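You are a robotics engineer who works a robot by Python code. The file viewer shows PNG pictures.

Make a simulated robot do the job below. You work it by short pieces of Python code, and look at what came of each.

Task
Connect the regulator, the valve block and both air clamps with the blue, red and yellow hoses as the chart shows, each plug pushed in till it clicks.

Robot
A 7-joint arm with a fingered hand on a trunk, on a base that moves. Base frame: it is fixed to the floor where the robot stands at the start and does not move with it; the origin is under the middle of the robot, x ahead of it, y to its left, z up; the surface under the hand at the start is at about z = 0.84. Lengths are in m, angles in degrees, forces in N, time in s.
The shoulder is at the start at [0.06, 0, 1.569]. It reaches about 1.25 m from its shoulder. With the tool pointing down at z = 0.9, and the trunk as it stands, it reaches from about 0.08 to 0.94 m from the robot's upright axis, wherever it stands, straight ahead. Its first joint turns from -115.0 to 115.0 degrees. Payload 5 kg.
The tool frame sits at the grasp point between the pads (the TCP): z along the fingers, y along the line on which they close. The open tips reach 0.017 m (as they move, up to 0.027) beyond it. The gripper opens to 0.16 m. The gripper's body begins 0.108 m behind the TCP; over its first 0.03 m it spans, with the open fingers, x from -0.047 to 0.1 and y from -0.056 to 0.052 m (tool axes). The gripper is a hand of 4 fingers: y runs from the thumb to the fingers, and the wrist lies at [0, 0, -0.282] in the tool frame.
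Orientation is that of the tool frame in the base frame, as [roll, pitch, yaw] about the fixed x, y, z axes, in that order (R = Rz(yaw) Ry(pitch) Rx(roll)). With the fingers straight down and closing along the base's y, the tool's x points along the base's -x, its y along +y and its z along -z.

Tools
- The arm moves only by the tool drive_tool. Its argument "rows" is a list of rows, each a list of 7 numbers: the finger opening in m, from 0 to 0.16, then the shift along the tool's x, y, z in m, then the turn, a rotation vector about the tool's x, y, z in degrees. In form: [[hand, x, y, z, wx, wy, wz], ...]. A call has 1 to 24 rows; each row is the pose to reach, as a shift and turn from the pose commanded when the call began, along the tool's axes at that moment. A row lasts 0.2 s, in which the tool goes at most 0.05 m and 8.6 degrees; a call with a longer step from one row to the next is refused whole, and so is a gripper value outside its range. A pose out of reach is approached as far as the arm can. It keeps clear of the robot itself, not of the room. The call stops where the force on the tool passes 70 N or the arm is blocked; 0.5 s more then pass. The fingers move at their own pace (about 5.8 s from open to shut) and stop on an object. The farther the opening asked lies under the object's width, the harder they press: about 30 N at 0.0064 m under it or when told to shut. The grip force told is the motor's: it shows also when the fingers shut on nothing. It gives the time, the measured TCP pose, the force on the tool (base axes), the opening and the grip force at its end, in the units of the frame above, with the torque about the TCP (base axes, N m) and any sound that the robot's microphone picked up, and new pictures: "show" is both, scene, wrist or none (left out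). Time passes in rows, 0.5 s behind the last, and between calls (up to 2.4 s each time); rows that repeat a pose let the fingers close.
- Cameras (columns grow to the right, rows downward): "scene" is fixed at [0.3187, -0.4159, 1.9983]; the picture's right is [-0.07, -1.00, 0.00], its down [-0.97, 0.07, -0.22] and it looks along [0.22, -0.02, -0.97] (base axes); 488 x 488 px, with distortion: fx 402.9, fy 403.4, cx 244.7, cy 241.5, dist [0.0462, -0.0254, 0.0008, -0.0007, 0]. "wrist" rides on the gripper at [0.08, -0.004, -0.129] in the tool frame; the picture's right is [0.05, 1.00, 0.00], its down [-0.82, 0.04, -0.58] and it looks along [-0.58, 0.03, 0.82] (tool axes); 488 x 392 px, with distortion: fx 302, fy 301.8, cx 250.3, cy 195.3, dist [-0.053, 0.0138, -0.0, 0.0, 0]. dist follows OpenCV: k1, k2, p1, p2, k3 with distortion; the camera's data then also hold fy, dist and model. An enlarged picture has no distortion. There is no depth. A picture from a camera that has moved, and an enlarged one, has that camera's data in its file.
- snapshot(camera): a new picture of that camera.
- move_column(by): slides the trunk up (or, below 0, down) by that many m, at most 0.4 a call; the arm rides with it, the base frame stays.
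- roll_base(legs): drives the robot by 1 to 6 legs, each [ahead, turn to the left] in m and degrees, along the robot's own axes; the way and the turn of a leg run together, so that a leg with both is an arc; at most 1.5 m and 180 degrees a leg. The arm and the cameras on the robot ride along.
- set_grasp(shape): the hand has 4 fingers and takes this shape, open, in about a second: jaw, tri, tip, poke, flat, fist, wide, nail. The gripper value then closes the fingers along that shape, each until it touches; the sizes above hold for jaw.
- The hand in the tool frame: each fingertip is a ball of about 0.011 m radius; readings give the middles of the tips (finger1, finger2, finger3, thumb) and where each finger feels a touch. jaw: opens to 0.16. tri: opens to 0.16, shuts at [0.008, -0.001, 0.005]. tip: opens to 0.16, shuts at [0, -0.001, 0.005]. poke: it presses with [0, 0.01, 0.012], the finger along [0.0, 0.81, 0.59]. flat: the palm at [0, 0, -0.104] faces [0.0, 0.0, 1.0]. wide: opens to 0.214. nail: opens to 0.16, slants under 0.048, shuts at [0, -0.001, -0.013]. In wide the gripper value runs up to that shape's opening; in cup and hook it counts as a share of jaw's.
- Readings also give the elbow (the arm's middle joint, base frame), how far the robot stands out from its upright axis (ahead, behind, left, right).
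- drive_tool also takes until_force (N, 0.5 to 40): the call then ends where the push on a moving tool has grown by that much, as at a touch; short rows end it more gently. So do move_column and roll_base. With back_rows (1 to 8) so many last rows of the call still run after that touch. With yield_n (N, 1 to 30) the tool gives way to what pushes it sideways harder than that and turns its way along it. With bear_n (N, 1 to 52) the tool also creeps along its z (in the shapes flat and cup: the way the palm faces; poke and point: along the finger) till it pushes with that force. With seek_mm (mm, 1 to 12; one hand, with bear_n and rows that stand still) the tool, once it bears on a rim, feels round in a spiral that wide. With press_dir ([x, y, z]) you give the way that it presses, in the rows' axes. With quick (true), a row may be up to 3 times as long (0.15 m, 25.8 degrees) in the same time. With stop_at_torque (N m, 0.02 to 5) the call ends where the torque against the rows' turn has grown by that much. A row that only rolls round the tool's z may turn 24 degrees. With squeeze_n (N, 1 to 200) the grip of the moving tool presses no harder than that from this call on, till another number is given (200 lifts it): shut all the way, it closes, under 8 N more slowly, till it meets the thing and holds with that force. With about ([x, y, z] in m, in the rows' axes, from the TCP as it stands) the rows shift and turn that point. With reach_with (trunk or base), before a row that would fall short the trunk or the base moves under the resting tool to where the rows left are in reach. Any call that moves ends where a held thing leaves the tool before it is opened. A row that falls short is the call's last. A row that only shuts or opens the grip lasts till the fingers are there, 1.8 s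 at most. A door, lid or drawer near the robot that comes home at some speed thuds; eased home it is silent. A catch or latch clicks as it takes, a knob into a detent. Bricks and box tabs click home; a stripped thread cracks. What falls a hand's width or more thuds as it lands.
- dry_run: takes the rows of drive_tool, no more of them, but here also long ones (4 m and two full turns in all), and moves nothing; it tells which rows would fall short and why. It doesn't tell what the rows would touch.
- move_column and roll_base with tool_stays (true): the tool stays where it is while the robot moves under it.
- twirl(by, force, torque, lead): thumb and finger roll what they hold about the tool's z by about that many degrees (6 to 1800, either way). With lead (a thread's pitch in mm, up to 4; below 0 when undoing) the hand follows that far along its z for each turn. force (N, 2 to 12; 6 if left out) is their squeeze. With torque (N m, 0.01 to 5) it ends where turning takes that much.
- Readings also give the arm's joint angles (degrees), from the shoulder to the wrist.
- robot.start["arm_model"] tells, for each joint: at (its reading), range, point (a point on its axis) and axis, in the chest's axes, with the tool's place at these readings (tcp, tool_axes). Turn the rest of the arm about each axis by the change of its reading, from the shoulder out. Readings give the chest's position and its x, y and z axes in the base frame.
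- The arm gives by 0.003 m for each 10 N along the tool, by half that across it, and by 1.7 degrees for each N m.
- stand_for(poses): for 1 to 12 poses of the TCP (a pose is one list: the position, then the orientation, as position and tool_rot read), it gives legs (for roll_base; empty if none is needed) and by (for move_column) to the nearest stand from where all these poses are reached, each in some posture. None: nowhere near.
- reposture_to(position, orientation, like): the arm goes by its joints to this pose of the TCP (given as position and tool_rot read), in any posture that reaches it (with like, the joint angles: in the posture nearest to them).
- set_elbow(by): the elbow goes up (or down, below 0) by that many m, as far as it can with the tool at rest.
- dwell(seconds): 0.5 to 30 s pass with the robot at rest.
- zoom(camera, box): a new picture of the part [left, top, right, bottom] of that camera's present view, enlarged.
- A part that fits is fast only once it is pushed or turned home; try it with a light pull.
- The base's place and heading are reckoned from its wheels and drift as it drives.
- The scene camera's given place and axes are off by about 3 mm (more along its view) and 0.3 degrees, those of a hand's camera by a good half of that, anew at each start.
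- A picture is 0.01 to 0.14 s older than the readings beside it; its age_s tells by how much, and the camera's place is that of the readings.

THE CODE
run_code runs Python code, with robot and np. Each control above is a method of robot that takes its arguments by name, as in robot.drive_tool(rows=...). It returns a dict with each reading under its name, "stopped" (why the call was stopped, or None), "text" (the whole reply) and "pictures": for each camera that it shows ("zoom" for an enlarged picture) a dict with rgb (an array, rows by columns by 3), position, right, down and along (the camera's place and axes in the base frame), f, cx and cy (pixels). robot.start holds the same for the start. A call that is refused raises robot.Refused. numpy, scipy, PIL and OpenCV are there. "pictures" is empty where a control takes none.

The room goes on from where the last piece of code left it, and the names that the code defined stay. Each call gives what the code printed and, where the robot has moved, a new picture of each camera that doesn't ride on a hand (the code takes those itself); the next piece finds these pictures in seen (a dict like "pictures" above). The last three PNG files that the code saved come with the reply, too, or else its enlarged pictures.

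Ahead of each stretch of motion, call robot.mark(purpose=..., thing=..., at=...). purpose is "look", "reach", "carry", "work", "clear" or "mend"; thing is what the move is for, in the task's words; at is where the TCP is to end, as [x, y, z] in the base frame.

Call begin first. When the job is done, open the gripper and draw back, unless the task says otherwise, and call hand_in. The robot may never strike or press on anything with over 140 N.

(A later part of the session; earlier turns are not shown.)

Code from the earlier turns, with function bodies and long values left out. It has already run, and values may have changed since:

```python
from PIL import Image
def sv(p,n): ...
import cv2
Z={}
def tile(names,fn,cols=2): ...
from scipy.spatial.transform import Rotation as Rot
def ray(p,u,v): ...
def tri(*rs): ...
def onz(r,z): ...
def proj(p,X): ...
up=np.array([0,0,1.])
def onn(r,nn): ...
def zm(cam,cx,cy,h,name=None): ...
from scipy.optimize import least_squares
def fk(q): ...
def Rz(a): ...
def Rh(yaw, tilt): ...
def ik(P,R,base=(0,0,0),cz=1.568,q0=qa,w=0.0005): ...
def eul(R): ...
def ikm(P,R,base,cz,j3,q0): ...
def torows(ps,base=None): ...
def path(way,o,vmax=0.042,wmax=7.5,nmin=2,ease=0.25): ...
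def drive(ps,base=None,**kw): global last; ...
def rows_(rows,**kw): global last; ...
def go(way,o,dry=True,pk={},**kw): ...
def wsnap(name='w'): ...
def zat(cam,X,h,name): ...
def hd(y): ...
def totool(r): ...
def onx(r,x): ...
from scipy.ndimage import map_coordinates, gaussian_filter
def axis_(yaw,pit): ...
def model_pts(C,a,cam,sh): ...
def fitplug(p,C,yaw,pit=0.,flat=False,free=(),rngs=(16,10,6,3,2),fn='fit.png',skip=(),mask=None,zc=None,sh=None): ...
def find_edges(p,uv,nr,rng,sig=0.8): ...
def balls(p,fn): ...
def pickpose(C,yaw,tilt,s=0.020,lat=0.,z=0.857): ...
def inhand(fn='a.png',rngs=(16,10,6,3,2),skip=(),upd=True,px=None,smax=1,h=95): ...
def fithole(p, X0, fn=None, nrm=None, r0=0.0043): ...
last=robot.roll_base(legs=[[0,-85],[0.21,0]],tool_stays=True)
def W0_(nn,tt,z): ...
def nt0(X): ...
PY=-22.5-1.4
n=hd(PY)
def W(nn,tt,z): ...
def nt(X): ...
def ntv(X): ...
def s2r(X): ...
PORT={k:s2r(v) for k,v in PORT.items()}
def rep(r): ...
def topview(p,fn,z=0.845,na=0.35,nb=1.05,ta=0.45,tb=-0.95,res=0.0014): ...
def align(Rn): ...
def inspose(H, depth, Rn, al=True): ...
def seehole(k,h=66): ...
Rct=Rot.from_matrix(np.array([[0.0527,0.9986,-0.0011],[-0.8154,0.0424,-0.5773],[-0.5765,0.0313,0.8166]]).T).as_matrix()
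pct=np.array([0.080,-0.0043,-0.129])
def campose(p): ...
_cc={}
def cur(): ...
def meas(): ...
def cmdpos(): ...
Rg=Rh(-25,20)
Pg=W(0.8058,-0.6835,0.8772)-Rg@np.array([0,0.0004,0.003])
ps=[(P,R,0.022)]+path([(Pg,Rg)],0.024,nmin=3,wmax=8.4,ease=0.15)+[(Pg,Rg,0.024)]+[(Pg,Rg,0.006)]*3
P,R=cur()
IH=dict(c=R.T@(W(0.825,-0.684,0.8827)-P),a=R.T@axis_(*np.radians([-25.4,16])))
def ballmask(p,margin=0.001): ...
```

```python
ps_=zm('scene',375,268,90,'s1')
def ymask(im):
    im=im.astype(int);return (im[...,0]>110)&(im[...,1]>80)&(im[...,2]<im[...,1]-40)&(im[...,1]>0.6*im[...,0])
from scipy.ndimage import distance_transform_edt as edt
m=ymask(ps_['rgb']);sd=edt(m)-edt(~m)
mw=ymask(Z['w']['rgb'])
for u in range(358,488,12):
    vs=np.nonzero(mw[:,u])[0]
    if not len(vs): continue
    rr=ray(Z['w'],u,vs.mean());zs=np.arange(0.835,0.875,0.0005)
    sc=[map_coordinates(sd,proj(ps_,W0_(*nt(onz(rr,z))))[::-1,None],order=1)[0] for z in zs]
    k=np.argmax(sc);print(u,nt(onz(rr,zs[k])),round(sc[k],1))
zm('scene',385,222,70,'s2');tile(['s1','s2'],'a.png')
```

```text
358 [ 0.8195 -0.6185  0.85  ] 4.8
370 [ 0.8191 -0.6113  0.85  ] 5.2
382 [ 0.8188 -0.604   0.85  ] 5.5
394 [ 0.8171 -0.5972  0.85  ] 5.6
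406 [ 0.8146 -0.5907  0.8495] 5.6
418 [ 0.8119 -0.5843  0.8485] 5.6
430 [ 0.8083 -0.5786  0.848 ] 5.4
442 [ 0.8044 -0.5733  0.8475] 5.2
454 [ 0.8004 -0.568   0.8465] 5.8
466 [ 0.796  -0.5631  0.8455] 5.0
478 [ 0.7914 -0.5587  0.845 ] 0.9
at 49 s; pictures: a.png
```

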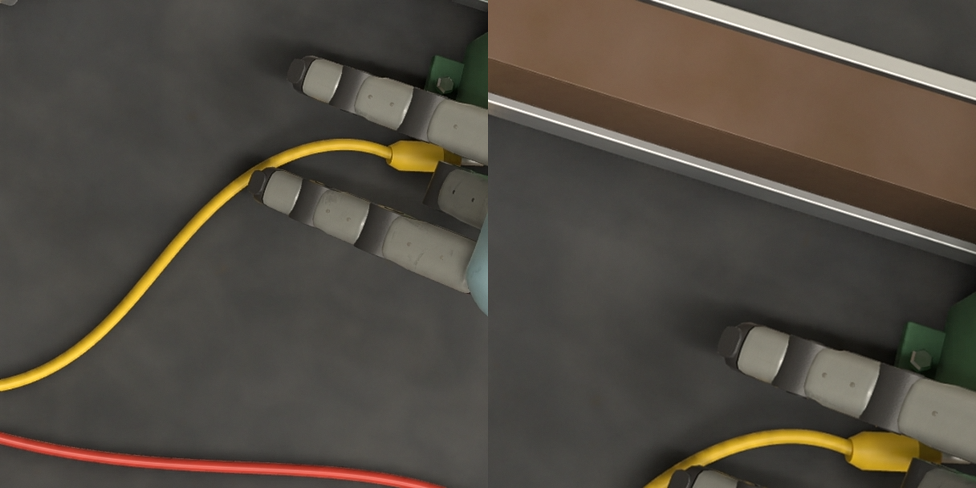

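```python
Rg=Rh(PY-28,0);Pg=W(0.809,-0.580,0.858)
robot.mark(purpose='mend',thing='yellow hose: draw the dropped plug clear of the right clamp',at=[float(x) for x in Pg])
go([(W(0.800,-0.62,0.885),Rh(PY-12,9)),(Pg+0.014*up,Rg)],0.022,pk=dict(vmax=0.025))
drive([(Pg+z*up,Rg,0.022) for z in(0.009,0.005,0.003,0.0015,0,-0.0015)],until_force=2)
zm('wrist',253,178,130,'w1');tile(['w','w1'],'a.png')
print('cam',nt(cur()[0]),'meas',nt(meas()[0]),'cmd',nt(cmdpos()))
```

```text
7 rows
dry: every row is in reach
fingertips at the last pose, as now bent (base frame): [[0.582, -0.754, 0.888], [0.514, -0.847, 0.866], [0.62, -0.801, 0.888], [0.491, -0.865, 0.869]]
t 50.6 nt [ 0.8077 -0.5799  0.8721] rot [-179.7, -0.1, 128.3] F(nt) [ 1.4  0.2 -0.5] T [-0.02  0.   -0.01] open 0.022 grip 0.1
    fingertips: [[0.0303, 0.1252, -0.0145], [0.0002, 0.0209, 0.0068], [-0.03, 0.125, -0.0155], [-0.0004, -0.0241, 0.0036]]
    joint angles: [-24.9, 90.5, 17.5, 61.6, -34.3, 32.7, -69.0]
t 52.5 nt [ 0.8093 -0.5791  0.8596] rot [179.8, 0.1, 128.3] F(nt) [ 0.3 -1.   0.4] T [-0.05 -0.01  0.01] open 0.022 grip 0.1
    fingertips: [[0.0303, 0.1252, -0.0145], [0.0002, 0.0209, 0.0068], [-0.03, 0.125, -0.0155], [-0.0004, -0.0241, 0.0036]]
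    touch: [-, -, -, [0.0036, -0.0267, 0.0191]]
    joint angles: [-24.8, 92.3, 17.9, 59.7, -34.3, 32.5, -69.8]
    stopped in row 6: the force on the tool changed by as much as was asked; the commanded pose now lies on the row's line, as far along as the tool got
cam [ 0.8093 -0.5791  0.8596] meas [ 0.8099 -0.5803  0.8599] cmd [ 0.81   -0.5795  0.8587]
at 53 s; pictures: scene, a.png
```

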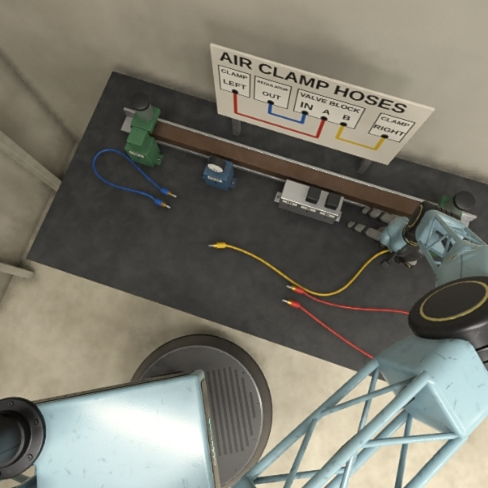

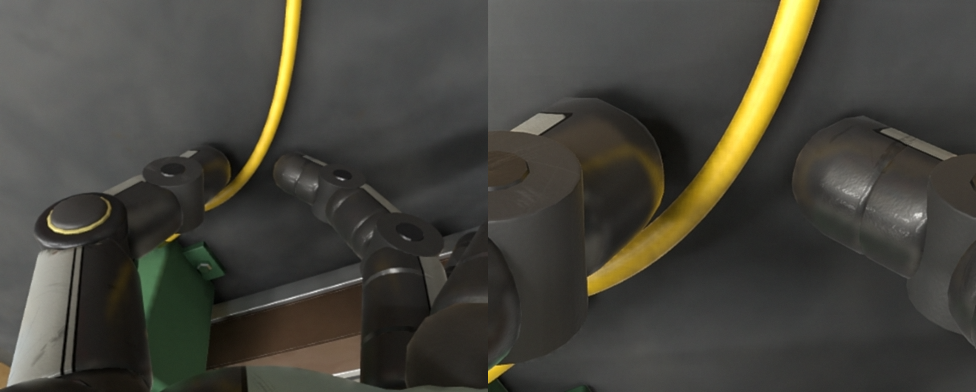

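```python
rows_([[0,0,0,0,0,0,0]],squeeze_n=10)
zm('wrist',253,178,130,'w1');tile(['w','w1'],'a.png')
```

```text
t 54.6 nt [ 0.8098 -0.5805  0.8599] rot [179.9, 0.1, 128.3] F(nt) [-0.2 -1.2  3.2] T [-0.04  0.06 -0.05] open 0.0003 grip 9.9
    mean F(nt) [-0.52 -0.37  1.92]
    fingertips: [[0.0299, 0.1107, -0.0033], [0.0004, 0.0086, 0.0066], [-0.0299, 0.1112, -0.0041], [0.0002, -0.0141, 0.0047]]
    touch: [-, -, -, [0.0023, -0.0174, 0.0196]]
    joint angles: [-24.8, 92.2, 17.8, 59.8, -34.3, 32.6, -69.7]
at 55 s; pictures: scene, a.png
```

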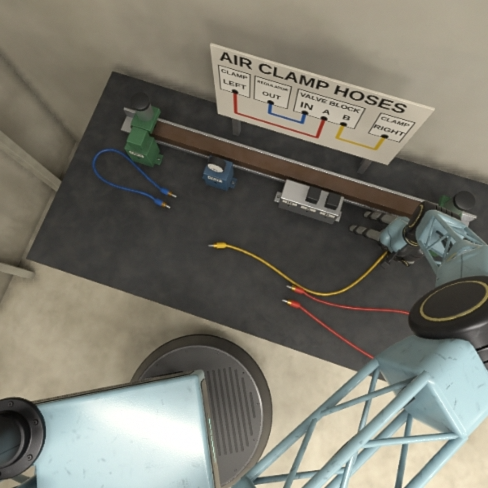

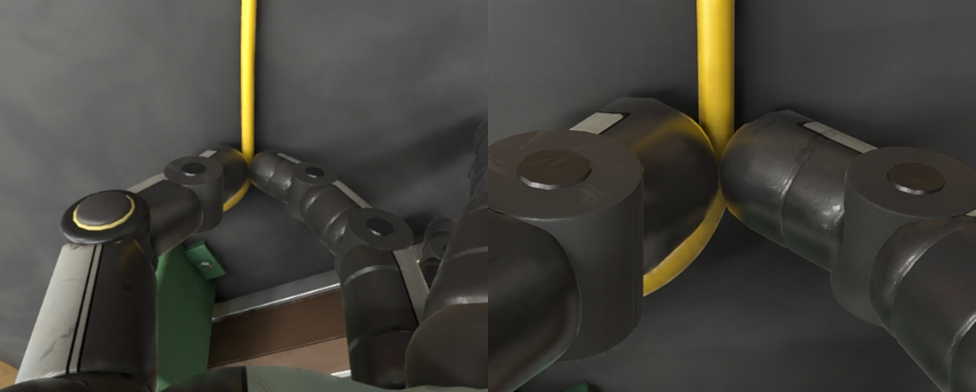

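```python
P,R=cur();z=P[2]+0.0009
robot.mark(purpose='mend',thing='yellow hose: draw the dropped plug clear of the right clamp',at=[float(x) for x in W(0.695,-0.672,z)])
go([(W(0.765,-0.64,z),Rh(PY-22,0)),(W(0.695,-0.672,z),Rh(PY-10,0))],0.0,pk=dict(vmax=0.016))
zm('wrist',253,200,160,'w1');tile(['w','w1'],'a.png')
```

```text
13 rows
dry: every row is in reach
fingertips at the last pose, as now bent (base frame): [[0.4, -0.784, 0.864], [0.368, -0.885, 0.853], [0.45, -0.817, 0.864], [0.355, -0.904, 0.854]]
t 57.7 nt [ 0.696  -0.6718  0.8597] rot [179.8, 0.1, 146.0] F(nt) [-0.1 -0.3  2.6] T [-0.03 -0.01  0.02] open 0.0003 grip 9.7
    fingertips: [[0.0304, 0.0953, 0.0058], [0.0002, 0.0094, 0.0074], [-0.0307, 0.095, 0.0039], [0.0002, -0.0141, 0.0047]]
    touch: [-, -, -, [0.0019, -0.0168, 0.0197]]
    joint angles: [-12.1, 89.1, 18.1, 70.2, -42.1, 27.1, -90.0]
at 58 s; pictures: scene, a.png
```

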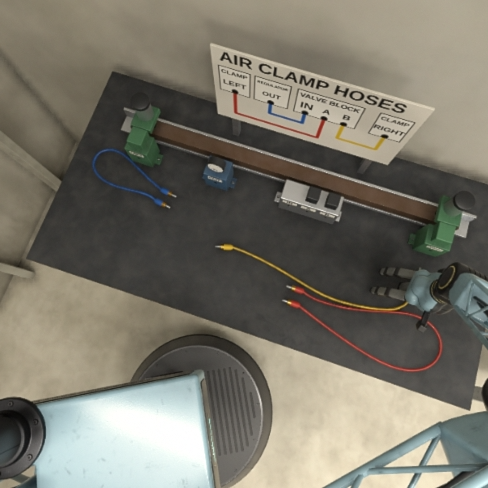

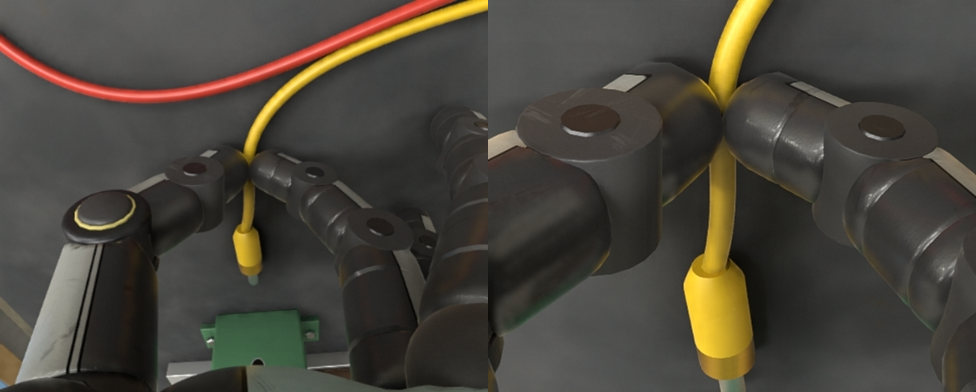

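```python
print(nt(onz(ray(Z['w'],245,232),.848)),nt(onz(ray(Z['w'],254,283),.848)))
robot.mark(purpose='mend',thing='yellow plug: pick it up again with the nail pinch',at=[float(x) for x in W(0.76,-0.685,0.84)])
go([(W(0.70,-0.672,0.878),Rh(PY-9,0)),(W(0.735,-0.68,0.895),Rh(PY-3,0))],0.01,dry=False,pk=dict(vmax=0.02))
last=robot.set_grasp(shape='nail');rep(last)
zm('wrist',253,180,130,'w1');tile(['w','w1'],'a.png')
```

```text
[ 0.7429 -0.681   0.848 ] [ 0.793  -0.6812  0.848 ]
5 rows
t 59.2 nt [ 0.733  -0.6795  0.8953] rot [179.9, -0.4, 153.5] F(nt) [0.7 0.5 0.1] T [-0.02 -0.02  0.  ] open 0.011 grip 0.1
    fingertips: [[0.0298, 0.1242, -0.0145], [-0.0004, 0.0147, 0.006], [-0.0294, 0.1243, -0.0148], [-0.0003, -0.0183, 0.0043]]
    joint angles: [-12.4, 88.1, 21.8, 66.7, -43.0, 33.2, -97.7]
t 60.1 nt [ 0.7334 -0.6798  0.895 ] rot [180.0, -0.4, 153.5] F(nt) [1.3 0.7 0.8] T [ 0.02 -0.01  0.  ] open 0.1587 grip 0.1
    fingertips: [[0.0298, 0.1242, -0.0145], [0.0, 0.0891, 0.0073], [-0.0294, 0.1243, -0.0148], [0.0003, -0.0871, 0.0061]]
    joint angles: [-12.4, 88.2, 21.7, 66.7, -43.0, 33.1, -97.7]
at 60 s; pictures: scene, a.png
```

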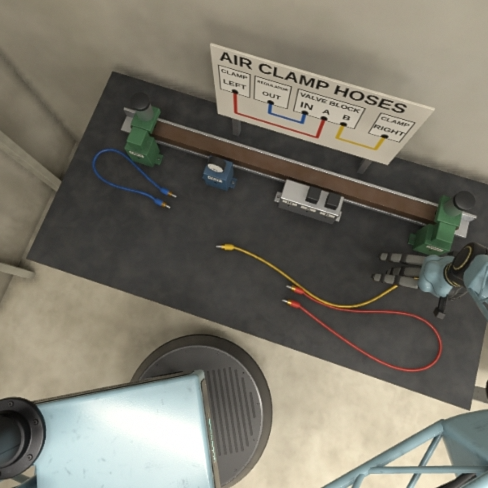

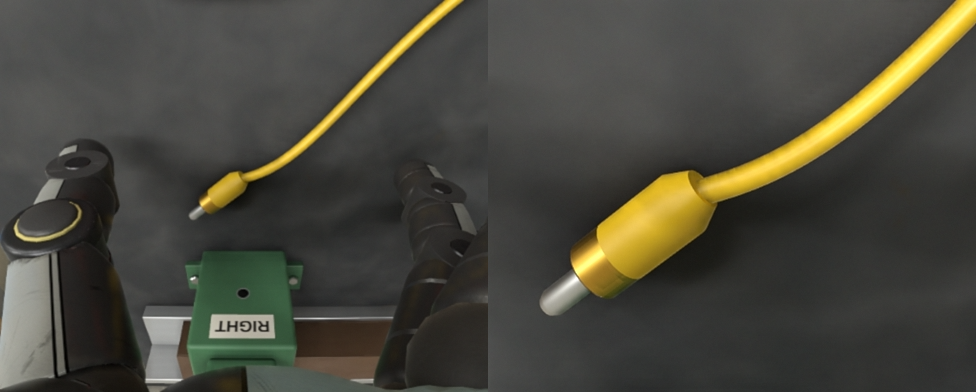

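```python
def tableplug(p,back,tip,fn='a.png',flat=False,**kw):
    B=onz(ray(p,*back),.8485);T=onz(ray(p,*tip),.8485);a=(T-B)/np.linalg.norm(T-B)
    C,y,pi,_=fitplug(p,B+(T-B)*35/51.5,np.degrees(np.arctan2(a[1],a[0])),fn=fn,flat=flat,**kw)
    print('grip pt',nt(C-0.02*hd(y)),'yaw rel',y-PY);return C,y
C,yw=tableplug(Z['w1'],703-488,188,) if False else tableplug(Z['w1'],(703-488,188),(545-488,309))
Rg=Rh(yw,0);G=C-0.02*hd(yw)
for f in([0.03,0.124,-0.0145],[-0.03,0.124,-0.0145],[-0.03,0.095,-0.06],[-0.03,0.04,-0.11]): print(nt(G+Rg@np.array(f)))
for uv,z in[((290,253),.84),((202,251),.84),((303,266),.846),((302,288),.846),((292,366),.93),((186,361),.93)]: print(uv,nt(onz(ray(Z['w'],*uv),z)))
H=seehole('R')
print('cam',nt(cur()[0]),'meas',nt(meas()[0]),'cmd',nt(cmdpos()))
```

```text
fit C [ 0.428  -0.9641  0.8505] nt [ 0.7838 -0.7104  0.8505] yaw -72.15 pitch -0.51 med|e| 0.13 inl 134 / 139 {}
grip pt [ 0.7705 -0.6955  0.8505] yaw rel -48.25483462453746
[ 0.8431 -0.5905  0.865 ]
[ 0.883  -0.6353  0.865 ]
[ 0.8614 -0.6546  0.9105]
[ 0.8203 -0.6912  0.9605]
(290, 253) [ 0.8437 -0.6448  0.84  ]
(202, 251) [ 0.8415 -0.7205  0.84  ]
(303, 266) [ 0.8535 -0.6333  0.846 ]
(302, 288) [ 0.8835 -0.631   0.846 ]
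(292, 366) [ 0.8554 -0.6521  0.93  ]
(186, 361) [ 0.849  -0.7202  0.93  ]
hole R [66.3 79.5] on z [ 0.8393 -0.6845  0.885 ] on n [ 0.8354 -0.6845  0.888 ]
cam [ 0.7334 -0.6798  0.895 ] meas [ 0.7336 -0.6798  0.8941] cmd [ 0.7346 -0.6793  0.8943]
at 60 s; pictures: scene, a.png
```

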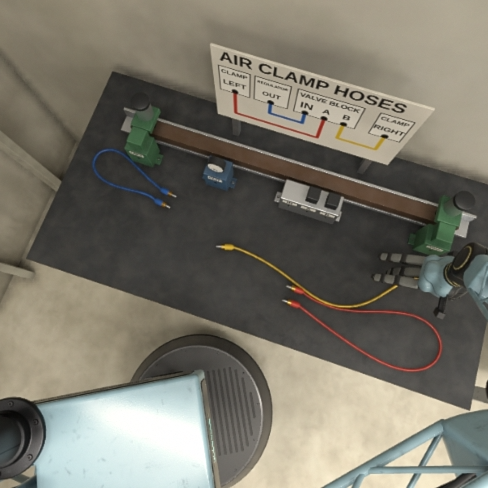

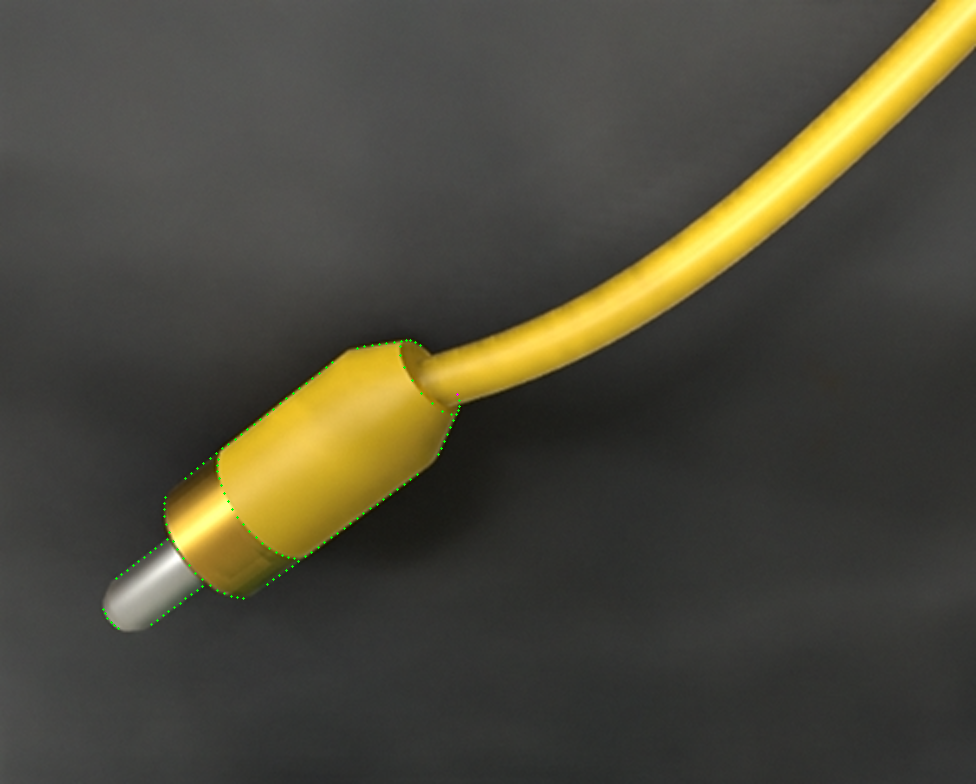

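```python
Rg=Rh(PY-27,10);G=W(0.7705,-0.6955,0.849)
go([(G-Rg[:,2]*0.024,Rg)],0.028,dry=False,pk=dict(nmin=22))
zm('wrist',253,200,150,'w1');tile(['w','w1'],'a.png');balls(Z['w1'],'b.png')
```

```text
22 rows
t 64.7 nt [ 0.7672 -0.6933  0.8724] rot [179.9, 9.7, 129.1] F(nt) [-0.1 -0.3  0.3] T [0.01 0.01 0.  ] open 0.0284 grip 0.0
    fingertips: [[0.0302, 0.1242, -0.0141], [0.0004, 0.0238, -0.0121], [-0.0294, 0.1229, -0.0121], [0.0, -0.0272, -0.0142]]
    joint angles: [-16.5, 88.9, 14.5, 66.4, -37.1, 18.8, -74.4]
at 65 s; pictures: scene, a.png, b.png
```

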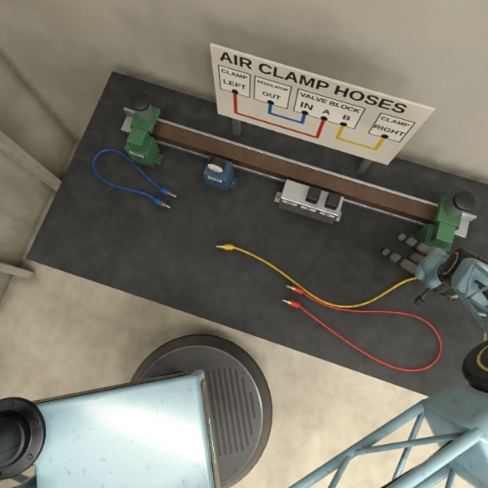

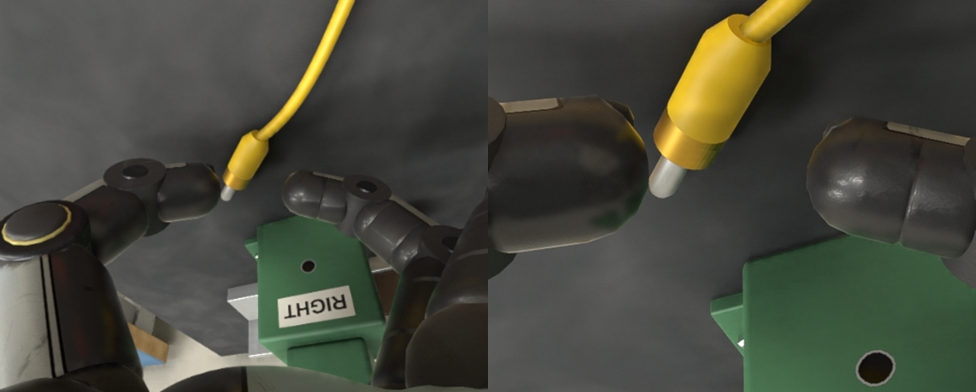

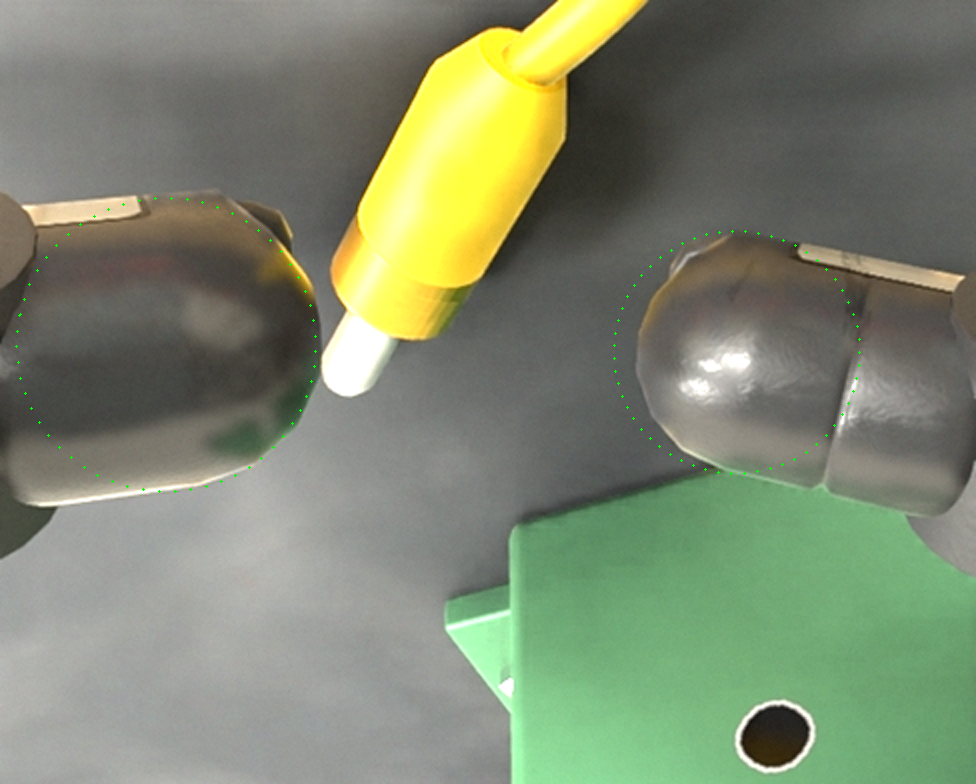

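```python
zat('wrist',G+0.008*hd(yw),85,'w1')
C,yw,_,_=fitplug(Z['w1'],C-0.0015*up,yw,fn=None,rngs=(20,12,6,3,2))
NP=np.array([0,0.0006,-0.013])   # middle of the nail pinch, tool frame
Rg=Rh(PY-22,5);G=C-0.018*hd(yw);Pg=G+0.0045*up-Rg@NP
print(nt(Pg))
go([(Pg+0.016*up,Rg)],0.028,dry=False,pk=dict(vmax=0.012))
drive([(Pg+z*up,Rg,0.028) for z in(0.011,0.007,0.004,0.002,0.0005,-0.001,-0.0025)],until_force=3)
zm('wrist',253,195,130,'w1');tile(['w','w1'],'a.png')
C,yw,_,_=fitplug(Z['w1'],C,yw,fn=None,rngs=(12,6,3,2),mask=ballmask(Z['w1']));P,R=cur();print(R.T@(C-0.018*hd(yw)-P))
```

```text
fit C [ 0.4279 -0.965   0.8494] nt [ 0.7841 -0.7112  0.8494] yaw -72.18 pitch -0.05 med|e| 0.16 inl 130 / 138 {}
[ 0.773  -0.6988  0.841 ]
2 rows
t 65.5 nt [ 0.7741 -0.6989  0.8562] rot [179.7, 5.2, 134.0] F(nt) [-0.   0.9  0.5] T [0.   0.04 0.01] open 0.0284 grip 0.1
    fingertips: [[0.0302, 0.1242, -0.0141], [0.0004, 0.0238, -0.0121], [-0.0294, 0.1229, -0.0121], [0.0, -0.0272, -0.0142]]
    joint angles: [-14.8, 93.7, 20.0, 57.3, -37.5, 29.3, -83.5]
t 67.4 nt [ 0.7725 -0.6978  0.8398] rot [-179.9, 4.9, 134.4] F(nt) [ 0.2 -0.1 -1.2] T [ 0.03 -0.01  0.01] open 0.0284 grip 0.1
    fingertips: [[0.0302, 0.1242, -0.0141], [0.0004, 0.0238, -0.0121], [-0.0294, 0.1229, -0.0121], [0.0, -0.0272, -0.0142]]
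    joint angles: [-15.2, 95.7, 20.0, 54.8, -37.6, 29.9, -84.4]
fit C [ 0.4286 -0.9641  0.8488] nt [ 0.7844 -0.7102  0.8488] yaw -72.13 pitch -0.18 med|e| 0.18 inl 135 / 137 {}
[-0.0003  0.0009 -0.0091]
at 67 s; pictures: scene, a.png
```

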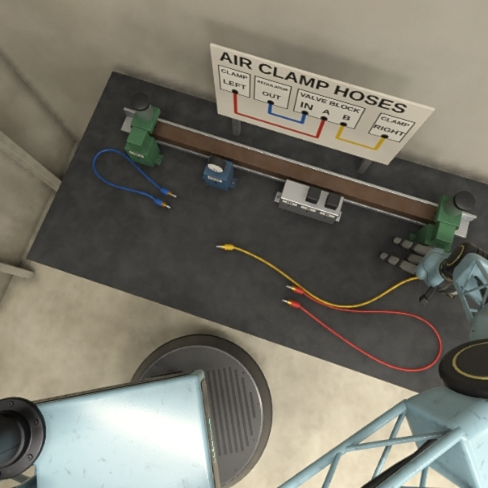

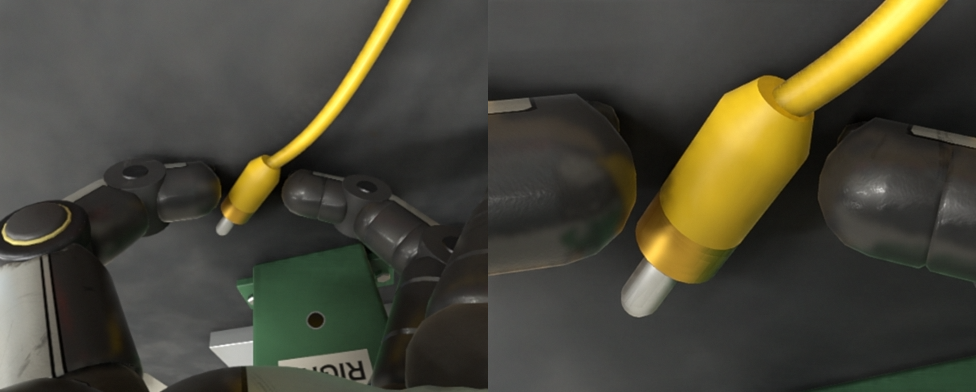

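```python
rows_([[0.028,0,0,0,0,0,0]]*2+[[0,0,0,0,0,0,0]]*2,bear_n=3,squeeze_n=5)
zm('wrist',253,195,110,'w1');tile(['w','w1'],'a.png')
```

```text
t 69.5 nt [ 0.774  -0.6959  0.8402] rot [178.8, 4.7, 134.0] F(nt) [1.9 3.3 6.8] T [ 0.75 -0.12 -0.06] open 0.0145 grip 4.9
    mean F(nt) [0.   0.95 3.17]
    fingertips: [[0.0294, 0.1163, -0.0076], [0.0002, 0.0151, -0.0125], [-0.0303, 0.1132, -0.0044], [0.0005, -0.0196, -0.0152]]
    touch: [[0.0314, 0.1158, 0.0003], [0.0018, 0.0073, -0.0115], [-0.0302, 0.1128, 0.0051], [-0.0019, -0.0099, -0.0124]]
    joint angles: [-14.4, 96.1, 21.3, 54.2, -37.1, 30.7, -85.7]
at 69 s; pictures: scene, a.png
```

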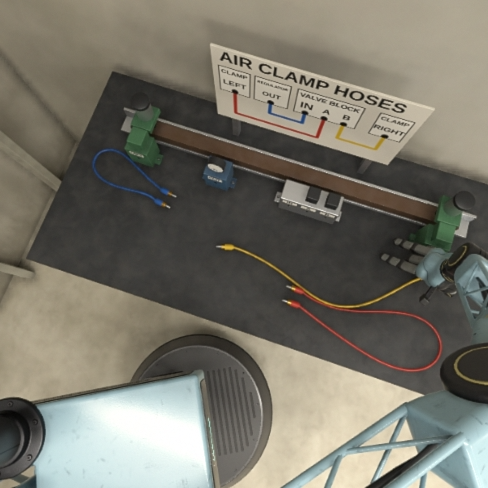

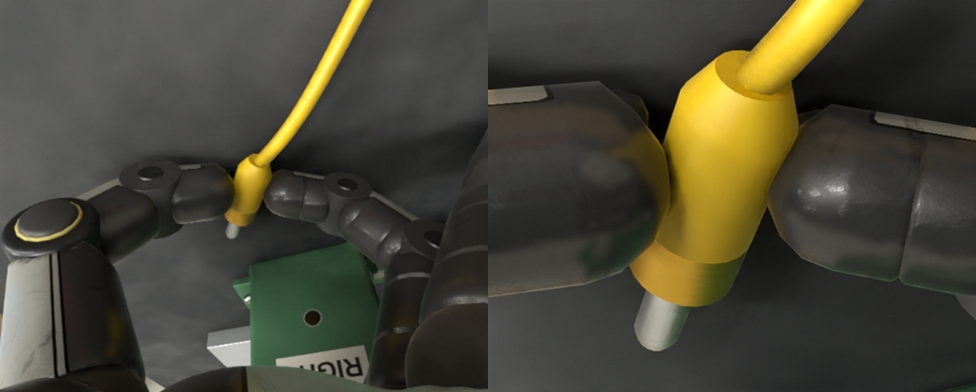

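```python
robot.mark(purpose='carry',thing='yellow hose, first plug to the right clamp',at=[float(x) for x in PORT['R']-0.05*n-0.01*up])
P,R=cur()
drive([(P+z*up-b*n,R,0.0) for z,b in((.004,0),(.012,0.001),(.02,0.002),(.026,0.002),(.026,0.002))],squeeze_n=25)
def inhand(fn='a.png',rngs=(16,10,6,3,2),skip=(),upd=True,px=None,smax=1,h=110,cy=197):
    P,R=cur();C=P+R@IH['c'];a=R@IH['a'];p=zm('wrist',251,cy,h,'wp')
    if px is not None:
        B=C-0.035*a;T=C+0.016*a;o,d=ray(p,*px[0]);B=o+d*((B-o)@d);o,d=ray(p,*px[1]);T=o+d*((T-o)@d);a=(T-B)/np.linalg.norm(T-B);C=B+(T-B)*35/51
    bm=ballmask(p);C0=C.copy();a0=a.copy()
    C,y,pi,_=fitplug(p,C,np.degrees(np.arctan2(a[1],a[0])),np.degrees(np.arcsin(a[2])),fn=fn,rngs=rngs,skip=skip,mask=lambda X,uv:bm(X,uv)&((X-C0)@a0<smax))
    a=axis_(*np.radians([y,pi]))
    if upd: IH['c']=R.T@(C-P);IH['a']=R.T@a
    c=R.T@(C-P);at=R.T@a
    print('in hand c',c,'a',at,'axis at x=0',c-at*c[0]/at[0],'tip nt',nt(C+a*.017),'yaw rel %.2f'%(y-PY));return C,a
IH=dict(c=np.array([-0.018,-0.004,-0.008]),a=np.array([-0.975,-0.21,0.08]))
inhand(fn='b.png');tile(['w','wp'],'a.png')
```

```text
t 71.0 nt [ 0.7701 -0.6979  0.8636] rot [-179.8, 5.2, 134.2] F(nt) [-0.6 -0.3 -0.2] T [0.01 0.03 0.02] open 0.0093 grip 24.3
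    fingertips: [[0.0298, 0.0988, 0.003], [0.0005, 0.0139, -0.0134], [-0.0297, 0.0947, 0.0043], [0.0002, -0.018, -0.0148]]
    touch: [-, [0.0005, 0.0075, -0.0124], -, [-0.0011, -0.0097, -0.0122]]
    joint angles: [-14.9, 92.4, 19.3, 59.1, -37.6, 28.6, -83.0]
fit C [ 0.4301 -0.9616  0.8728] nt [ 0.7847 -0.7073  0.8728] yaw -55.11 pitch -1.57 med|e| 0.29 inl 85 / 86 {}
in hand c [-0.0179 -0.0033 -0.0077] a [-0.9801 -0.1613  0.1157] axis at x=0 [ 0.     -0.0003 -0.0098] tip nt [ 0.7993 -0.7161  0.8723] yaw rel -31.21
at 71 s; pictures: scene, b.png, a.png
```

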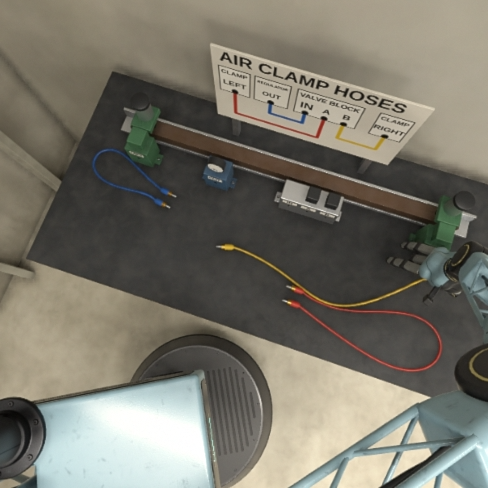

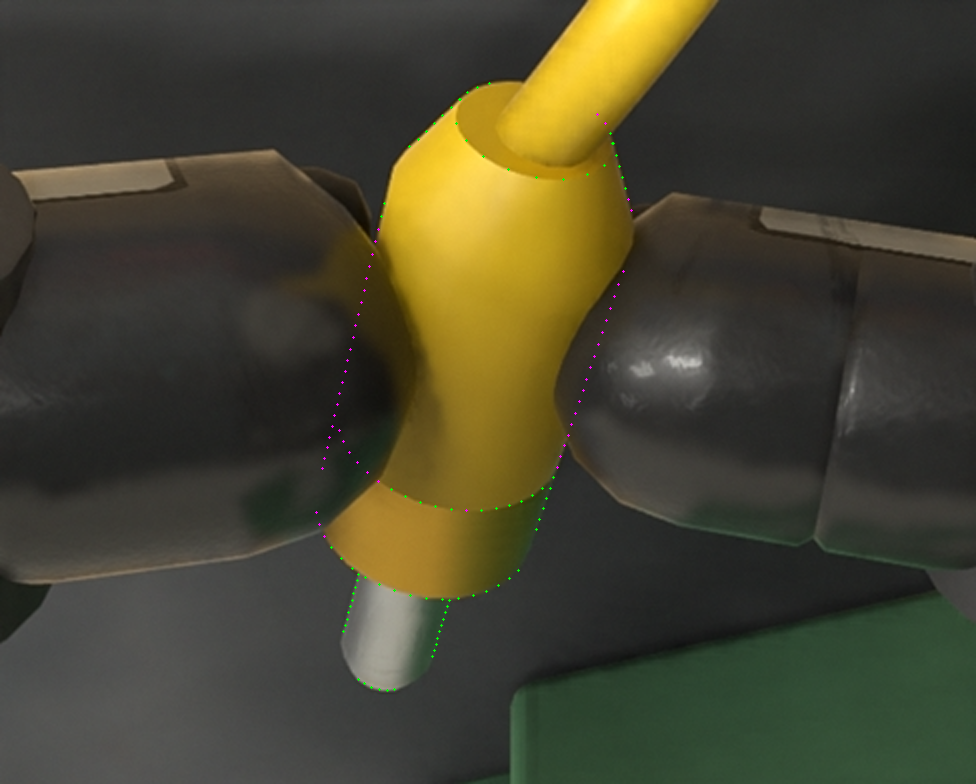

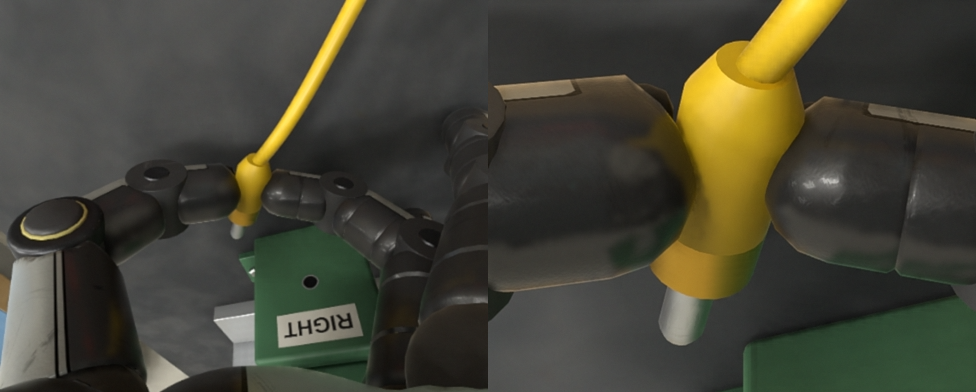

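```python
PORT['R']=W(0.8366,-0.6847,0.8855)
def fused():
    P,R=cur();return (P+meas()[0]+cmdpos())/3,R
print('cam',nt(cur()[0]),'meas',nt(meas()[0]),'cmd',nt(cmdpos()));seehole('R')
Pp,Rp=inspose(PORT['R'],-0.008,Rh(PY+9,6));print(nt(Pp),eul(Rp))
ps=path([(Pp-0.012*n,Rp),(Pp,Rp)],0.0,vmax=0.012,wmax=6)
drive(ps+[ps[-1]],base=(cmdpos(),cur()[1]))
inhand(fn='b.png');H=seehole('R');zm('wrist',246,270,100,'w1');tile(['w','oh','w1'],'a.png')
print('cam',nt(cur()[0]),'meas',nt(meas()[0]),'cmd',nt(cmdpos()),'aim',nt(Pp))
```

```text
cam [ 0.7701 -0.6979  0.8636] meas [ 0.7706 -0.699   0.8618] cmd [ 0.7713 -0.6976  0.8635]
hole R [86.5 99.7] on z [ 0.8375 -0.6842  0.885 ] on n [ 0.8354 -0.684   0.8864]
[ 0.7944 -0.6842  0.8758] [-179.8848    6.7112  165.3965]
t 73.2 nt [ 0.7951 -0.6837  0.8752] rot [-179.9, 6.9, 165.4] F(nt) [ 0.7  0.4 -0.7] T [ 0.02  0.01 -0.02] open 0.0093 grip 24.9
    fingertips: [[0.03, 0.0945, 0.003], [0.0005, 0.0139, -0.0134], [-0.0297, 0.0947, 0.0043], [0.0002, -0.018, -0.0148]]
    touch: [-, [0.0013, 0.007, -0.013], -, [-0.0014, -0.0095, -0.0122]]
    joint angles: [-11.1, 94.2, 28.8, 57.5, -45.2, 32.6, -113.1]
fit C [ 0.4645 -0.9517  0.885 ] nt [ 0.8122 -0.6842  0.885 ] yaw -23.85 pitch 0.17 med|e| 0.19 inl 84 / 85 {}
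in hand c [-0.0179 -0.0033 -0.0077] a [-0.98   -0.162   0.1157] axis at x=0 [ 0.     -0.0003 -0.0098] tip nt [ 0.8292 -0.6842  0.885 ] yaw rel 0.05
hole R [ 79.  101.8] on z [ 0.8378 -0.684   0.885 ] on n [ 0.8354 -0.6843  0.887 ]
cam [ 0.7951 -0.6837  0.8752] meas [ 0.7952 -0.6838  0.8751] cmd [ 0.7946 -0.684   0.8758] aim [ 0.7944 -0.6842  0.8758]
at 73 s; pictures: scene, b.png, a.png
```

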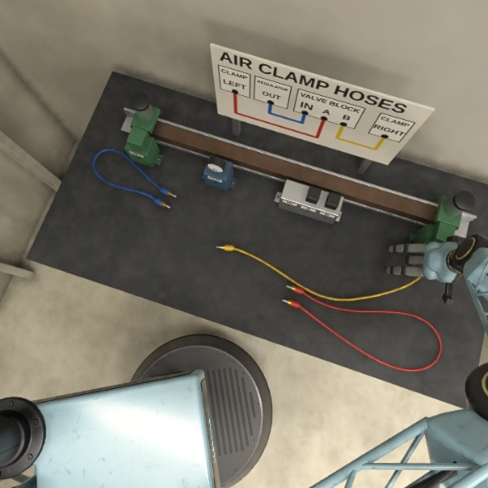

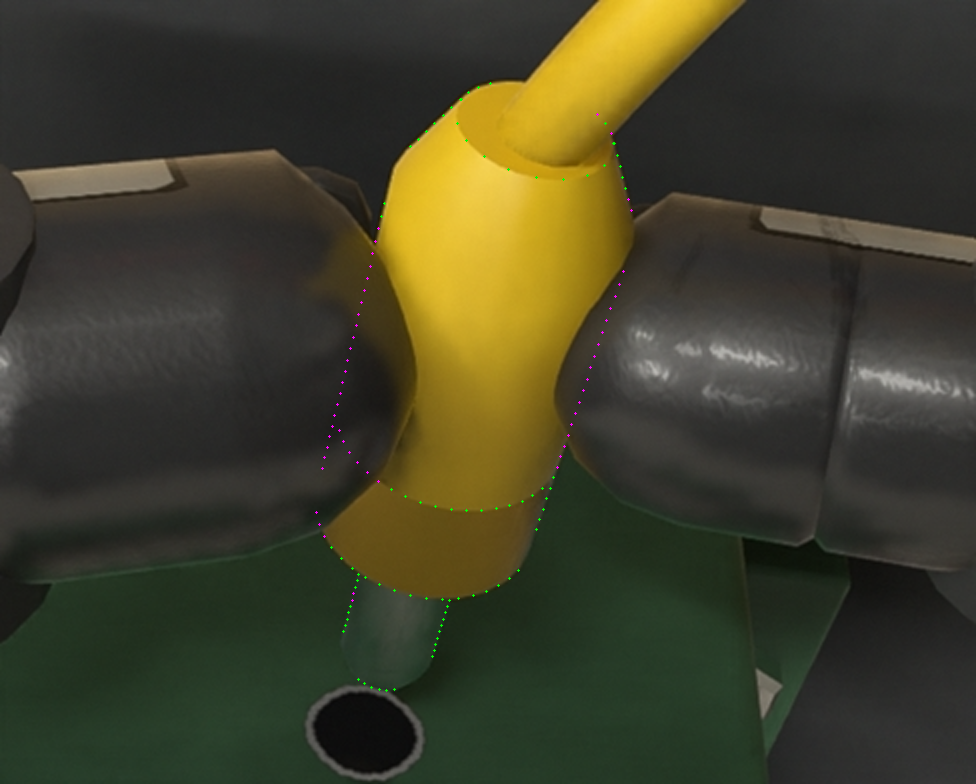

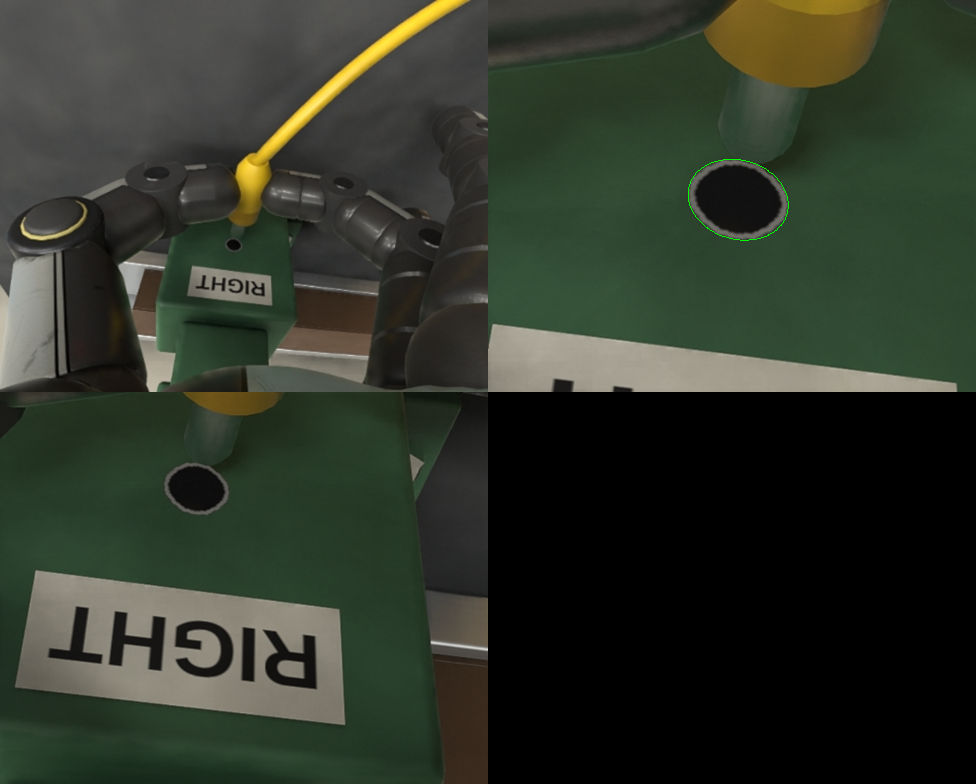

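```python
def fitlabel(p,H,yawn,w=None,hh=None,dz=None,rngs=(14,8,4,2),fn=None,mask=None,w0=0.044,ring=True,rr=None):
    # H: hole centre guess. model: label rectangle above the hole + the port's ring
    x=np.r_[np.array(H)*1000,yawn,(w or w0)*1000,(hh or 0.016)*1000,(dz or 0.025)*1000,(rr or 0.00488)*1000]
    def pts(x):
        Hc=x[:3]/1000;tt=hd(x[3]+90);w_,h_,d_,r_=x[4:]/1000;X=[];T=[]
        for sg in(-1,1):
            for u in np.linspace(-.46,.46,20): X.append(Hc+up*(d_+sg*h_/2)+tt*u*w_);T.append(tt)
            for u in np.linspace(-.42,.42,14): X.append(Hc+up*(d_+u*h_)+tt*sg*w_/2);T.append(up)
        for th in np.linspace(0,2*np.pi,40,endpoint=False): X.append(Hc+r_*(tt*np.cos(th)+up*np.sin(th)));T.append(-tt*np.sin(th)+up*np.cos(th))
        return np.array(X),np.array(T)
    fix=[(i,x[i]) for i,v in((4,w),(5,hh),(6,dz),(7,rr)) if v]
    for rng in rngs:
        X,T=pts(x);uv=proj(p,X).T;tt=proj(p,X+T*1e-4).T-uv;tt/=np.linalg.norm(tt,axis=1)[:,None];nr=np.c_[-tt[:,1],tt[:,0]]
        E,ok=find_edges(p,uv,nr,rng)
        if mask: ok&=mask(X,uv)
        if not ring: ok[-40:]=False
        x0=x.copy()
        def f(dx):
            x=x0+dx;return np.r_[((proj(p,pts(x)[0]).T-E)*nr).sum(1)[ok],np.repeat([(x[i]-v)*30 for i,v in fix],30),dx*0.02]
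        sol=least_squares(f,np.zeros(8),loss='cauchy',f_scale=max(0.5,rng/4));x=x0+sol.x
    e=sol.fun[:ok.sum()]
    if fn:
        im=cv2.resize(p['rgb'],None,fx=2,fy=2,interpolation=cv2.INTER_CUBIC)
        for q,k in zip(proj(p,pts(x)[0]).T,ok): cv2.circle(im,(int(round(q[0]*2+.5)),int(round(q[1]*2+.5))),1,(255,0,0) if k else (255,0,255),-1)
        Image.fromarray(im).save(fn)
    print('label fit: hole nt',nt(x[:3]/1000),'yaw %.2f'%x[3],'w,h,dz,r',x[4:],'med %.2f'%np.median(abs(e)),(abs(e)<1).sum(),'/',len(e));return x[:3]/1000,x[3]
_=fitlabel(Z['w1'],W(0.837,-0.6841,0.8857),PY,fn='a.png',rngs=(25,14,8,4,2))
_=fitlabel(Z['sR'],W0_(0.8351,-0.6826,0.885),-22.5,fn='b.png',rngs=(8,4,2));print(nt0(_[0]))
_=fitlabel(Z['sO'],W0_(.8356,-.0441,.885),-22.5,rngs=(8,4,2));print(nt0(_[0]))
_=fitlabel(Z['sV'],W0_(.8355,-.3235,.885),-22.5,rngs=(8,4,2));print(nt0(_[0]))
```

```text
label fit: hole nt [ 0.8371 -0.6841  0.8854] yaw -23.73 w,h,dz,r [41.9182 17.0176 25.9894  4.0834] med 0.08 107 / 108
label fit: hole nt [ 0.8539 -0.6643  0.885 ] yaw -22.53 w,h,dz,r [42.0119 17.3324 26.1786  3.7806] med 0.07 108 / 108
[ 0.8355 -0.6825  0.885 ]
label fit: hole nt [ 0.8384 -0.026   0.8849] yaw -22.53 w,h,dz,r [42.1031 17.3117 26.4666  3.7637] med 0.08 108 / 108
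[ 0.8356 -0.0441  0.8849]
label fit: hole nt [ 0.8452 -0.3053  0.885 ] yaw -22.57 w,h,dz,r [42.0102 17.4387 26.4978  3.6844] med 0.09 108 / 108
[ 0.8356 -0.3235  0.885 ]
at 73 s; pictures: a.png, b.png
```

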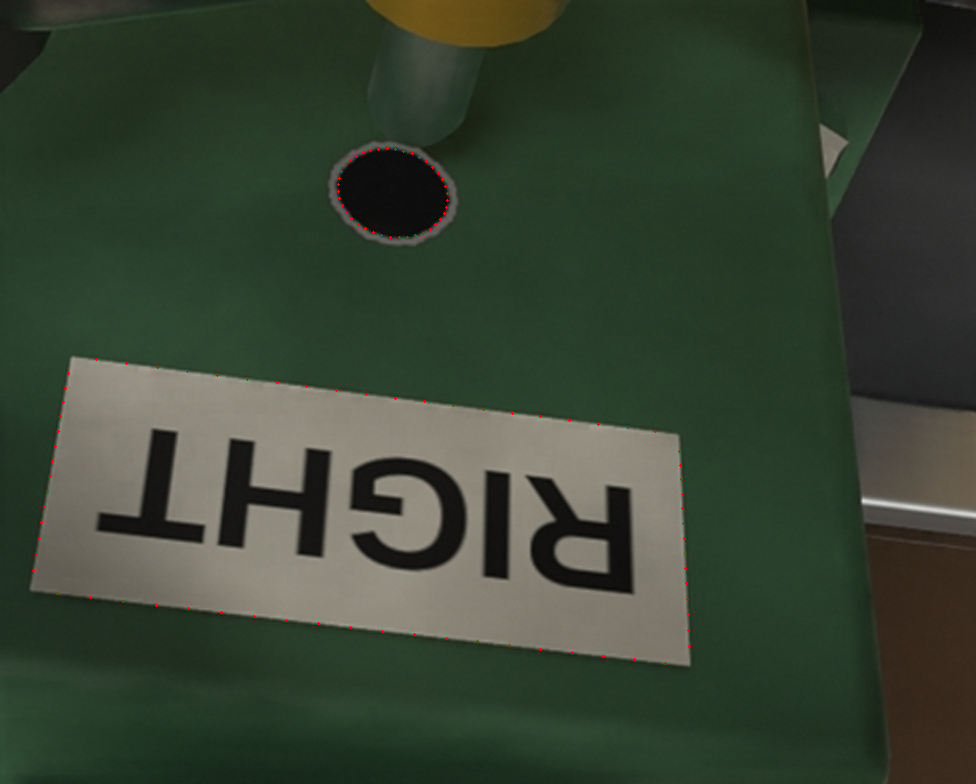

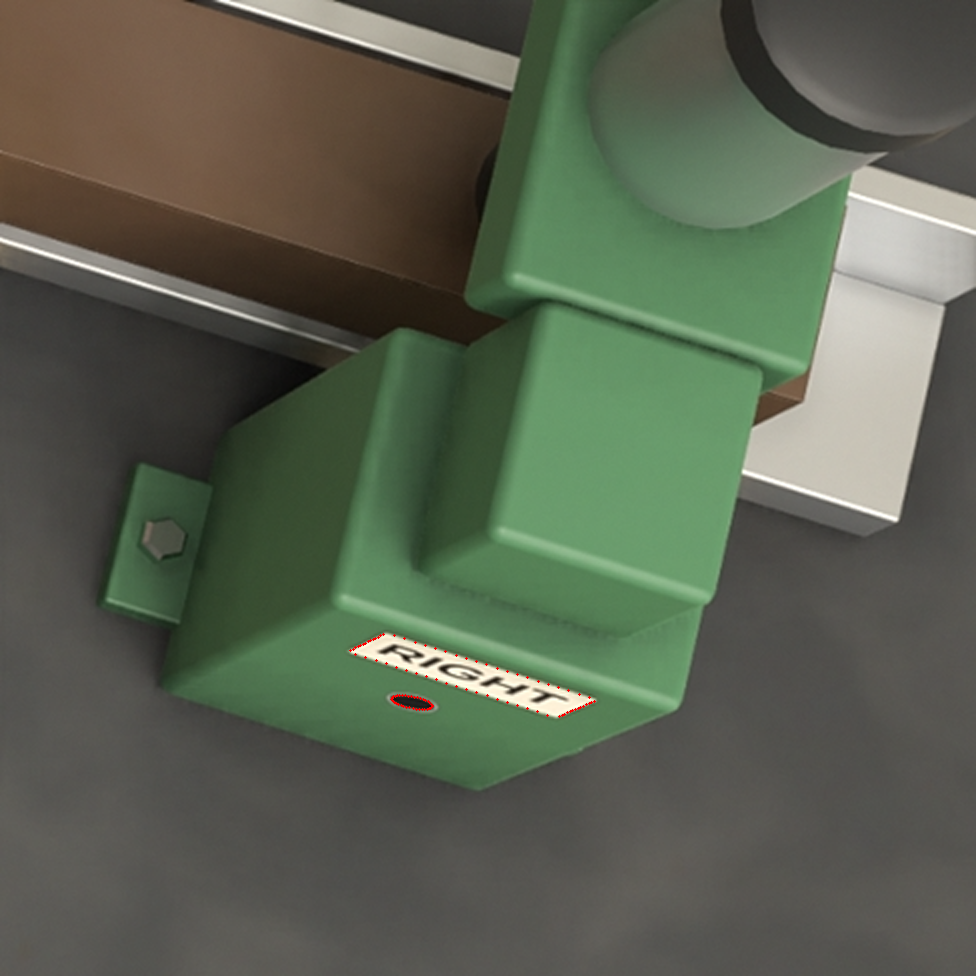

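```python
LB=dict(w=0.042,hh=0.01705,dz=0.026,rr=0.0041)
PORT['R']=W(0.8374,-0.6841,0.8852)
P,R=cur()
robot.mark(purpose='work',thing='yellow plug into the right clamp',at=[float(x) for x in inspose(PORT['R'],0.017,R,False)[0]])
drive([(*inspose(PORT['R'],d,R,False),0.0) for d in(-0.005,-0.002,0,0.002,0.004,0.006,0.008,0.010,0.012,0.014)],until_force=6)
def check(k,upd=False):
    P,R=cur();zat('wrist',PORT[k]+0.017*up,110,'wl')
    H,_=fitlabel(Z['wl'],PORT[k],PY,ring=False,rngs=(14,8,4,2),**LB)
    sm=(H-P-R@IH['c'])@n-0.003
    C,a=inhand(fn='b.png',skip=('tip',),upd=upd,rngs=(16,10,6,3,2),smax=max(sm,0.0005))
    gap=(H-C)@n;print('gap collar-face %.4f'%gap,'axis offset at face',ntv(C+a*gap/(a@n)-H));tile(['w','wl'],'a.png');return H,C,a
check('R')
```

```text
t 76.0 nt [ 0.8136 -0.6847  0.8753] rot [-179.9, 7.0, 165.4] F(nt) [-2.8 -0.6  0.4] T [ 0.01 -0.04 -0.04] open 0.0092 grip 24.8
    fingertips: [[0.03, 0.0945, 0.003], [0.0005, 0.0139, -0.0134], [-0.0297, 0.0947, 0.0043], [0.0002, -0.018, -0.0148]]
    touch: [-, [0.0007, 0.0068, -0.0113], -, [-0.0014, -0.0092, -0.0119]]
    joint angles: [-12.4, 95.7, 30.0, 53.4, -44.4, 34.8, -114.4]
    stopped in row 10: the force on the tool changed by as much as was asked; the commanded pose now lies on the row's line, as far along as the tool got
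label fit: hole nt [ 0.8372 -0.6852  0.8852] yaw -23.81 w,h,dz,r [41.9999 17.0502 26.      4.1   ] med 0.09 68 / 68
fit C [ 0.4809 -0.9599  0.8853] nt [ 0.8305 -0.6851  0.8853] yaw -23.95 pitch 0.52 med|e| 0.11 inl 62 / 62 {}
in hand c [-0.0177 -0.0032 -0.0079] a [-0.9808 -0.1611  0.1101] axis at x=0 [ 0.     -0.0003 -0.0099] tip nt [ 0.8475 -0.6851  0.8854] yaw rel -0.05
gap collar-face 0.0067 axis offset at face [0.     0.0001 0.0002]
at 76 s; pictures: scene, b.png, a.png
```

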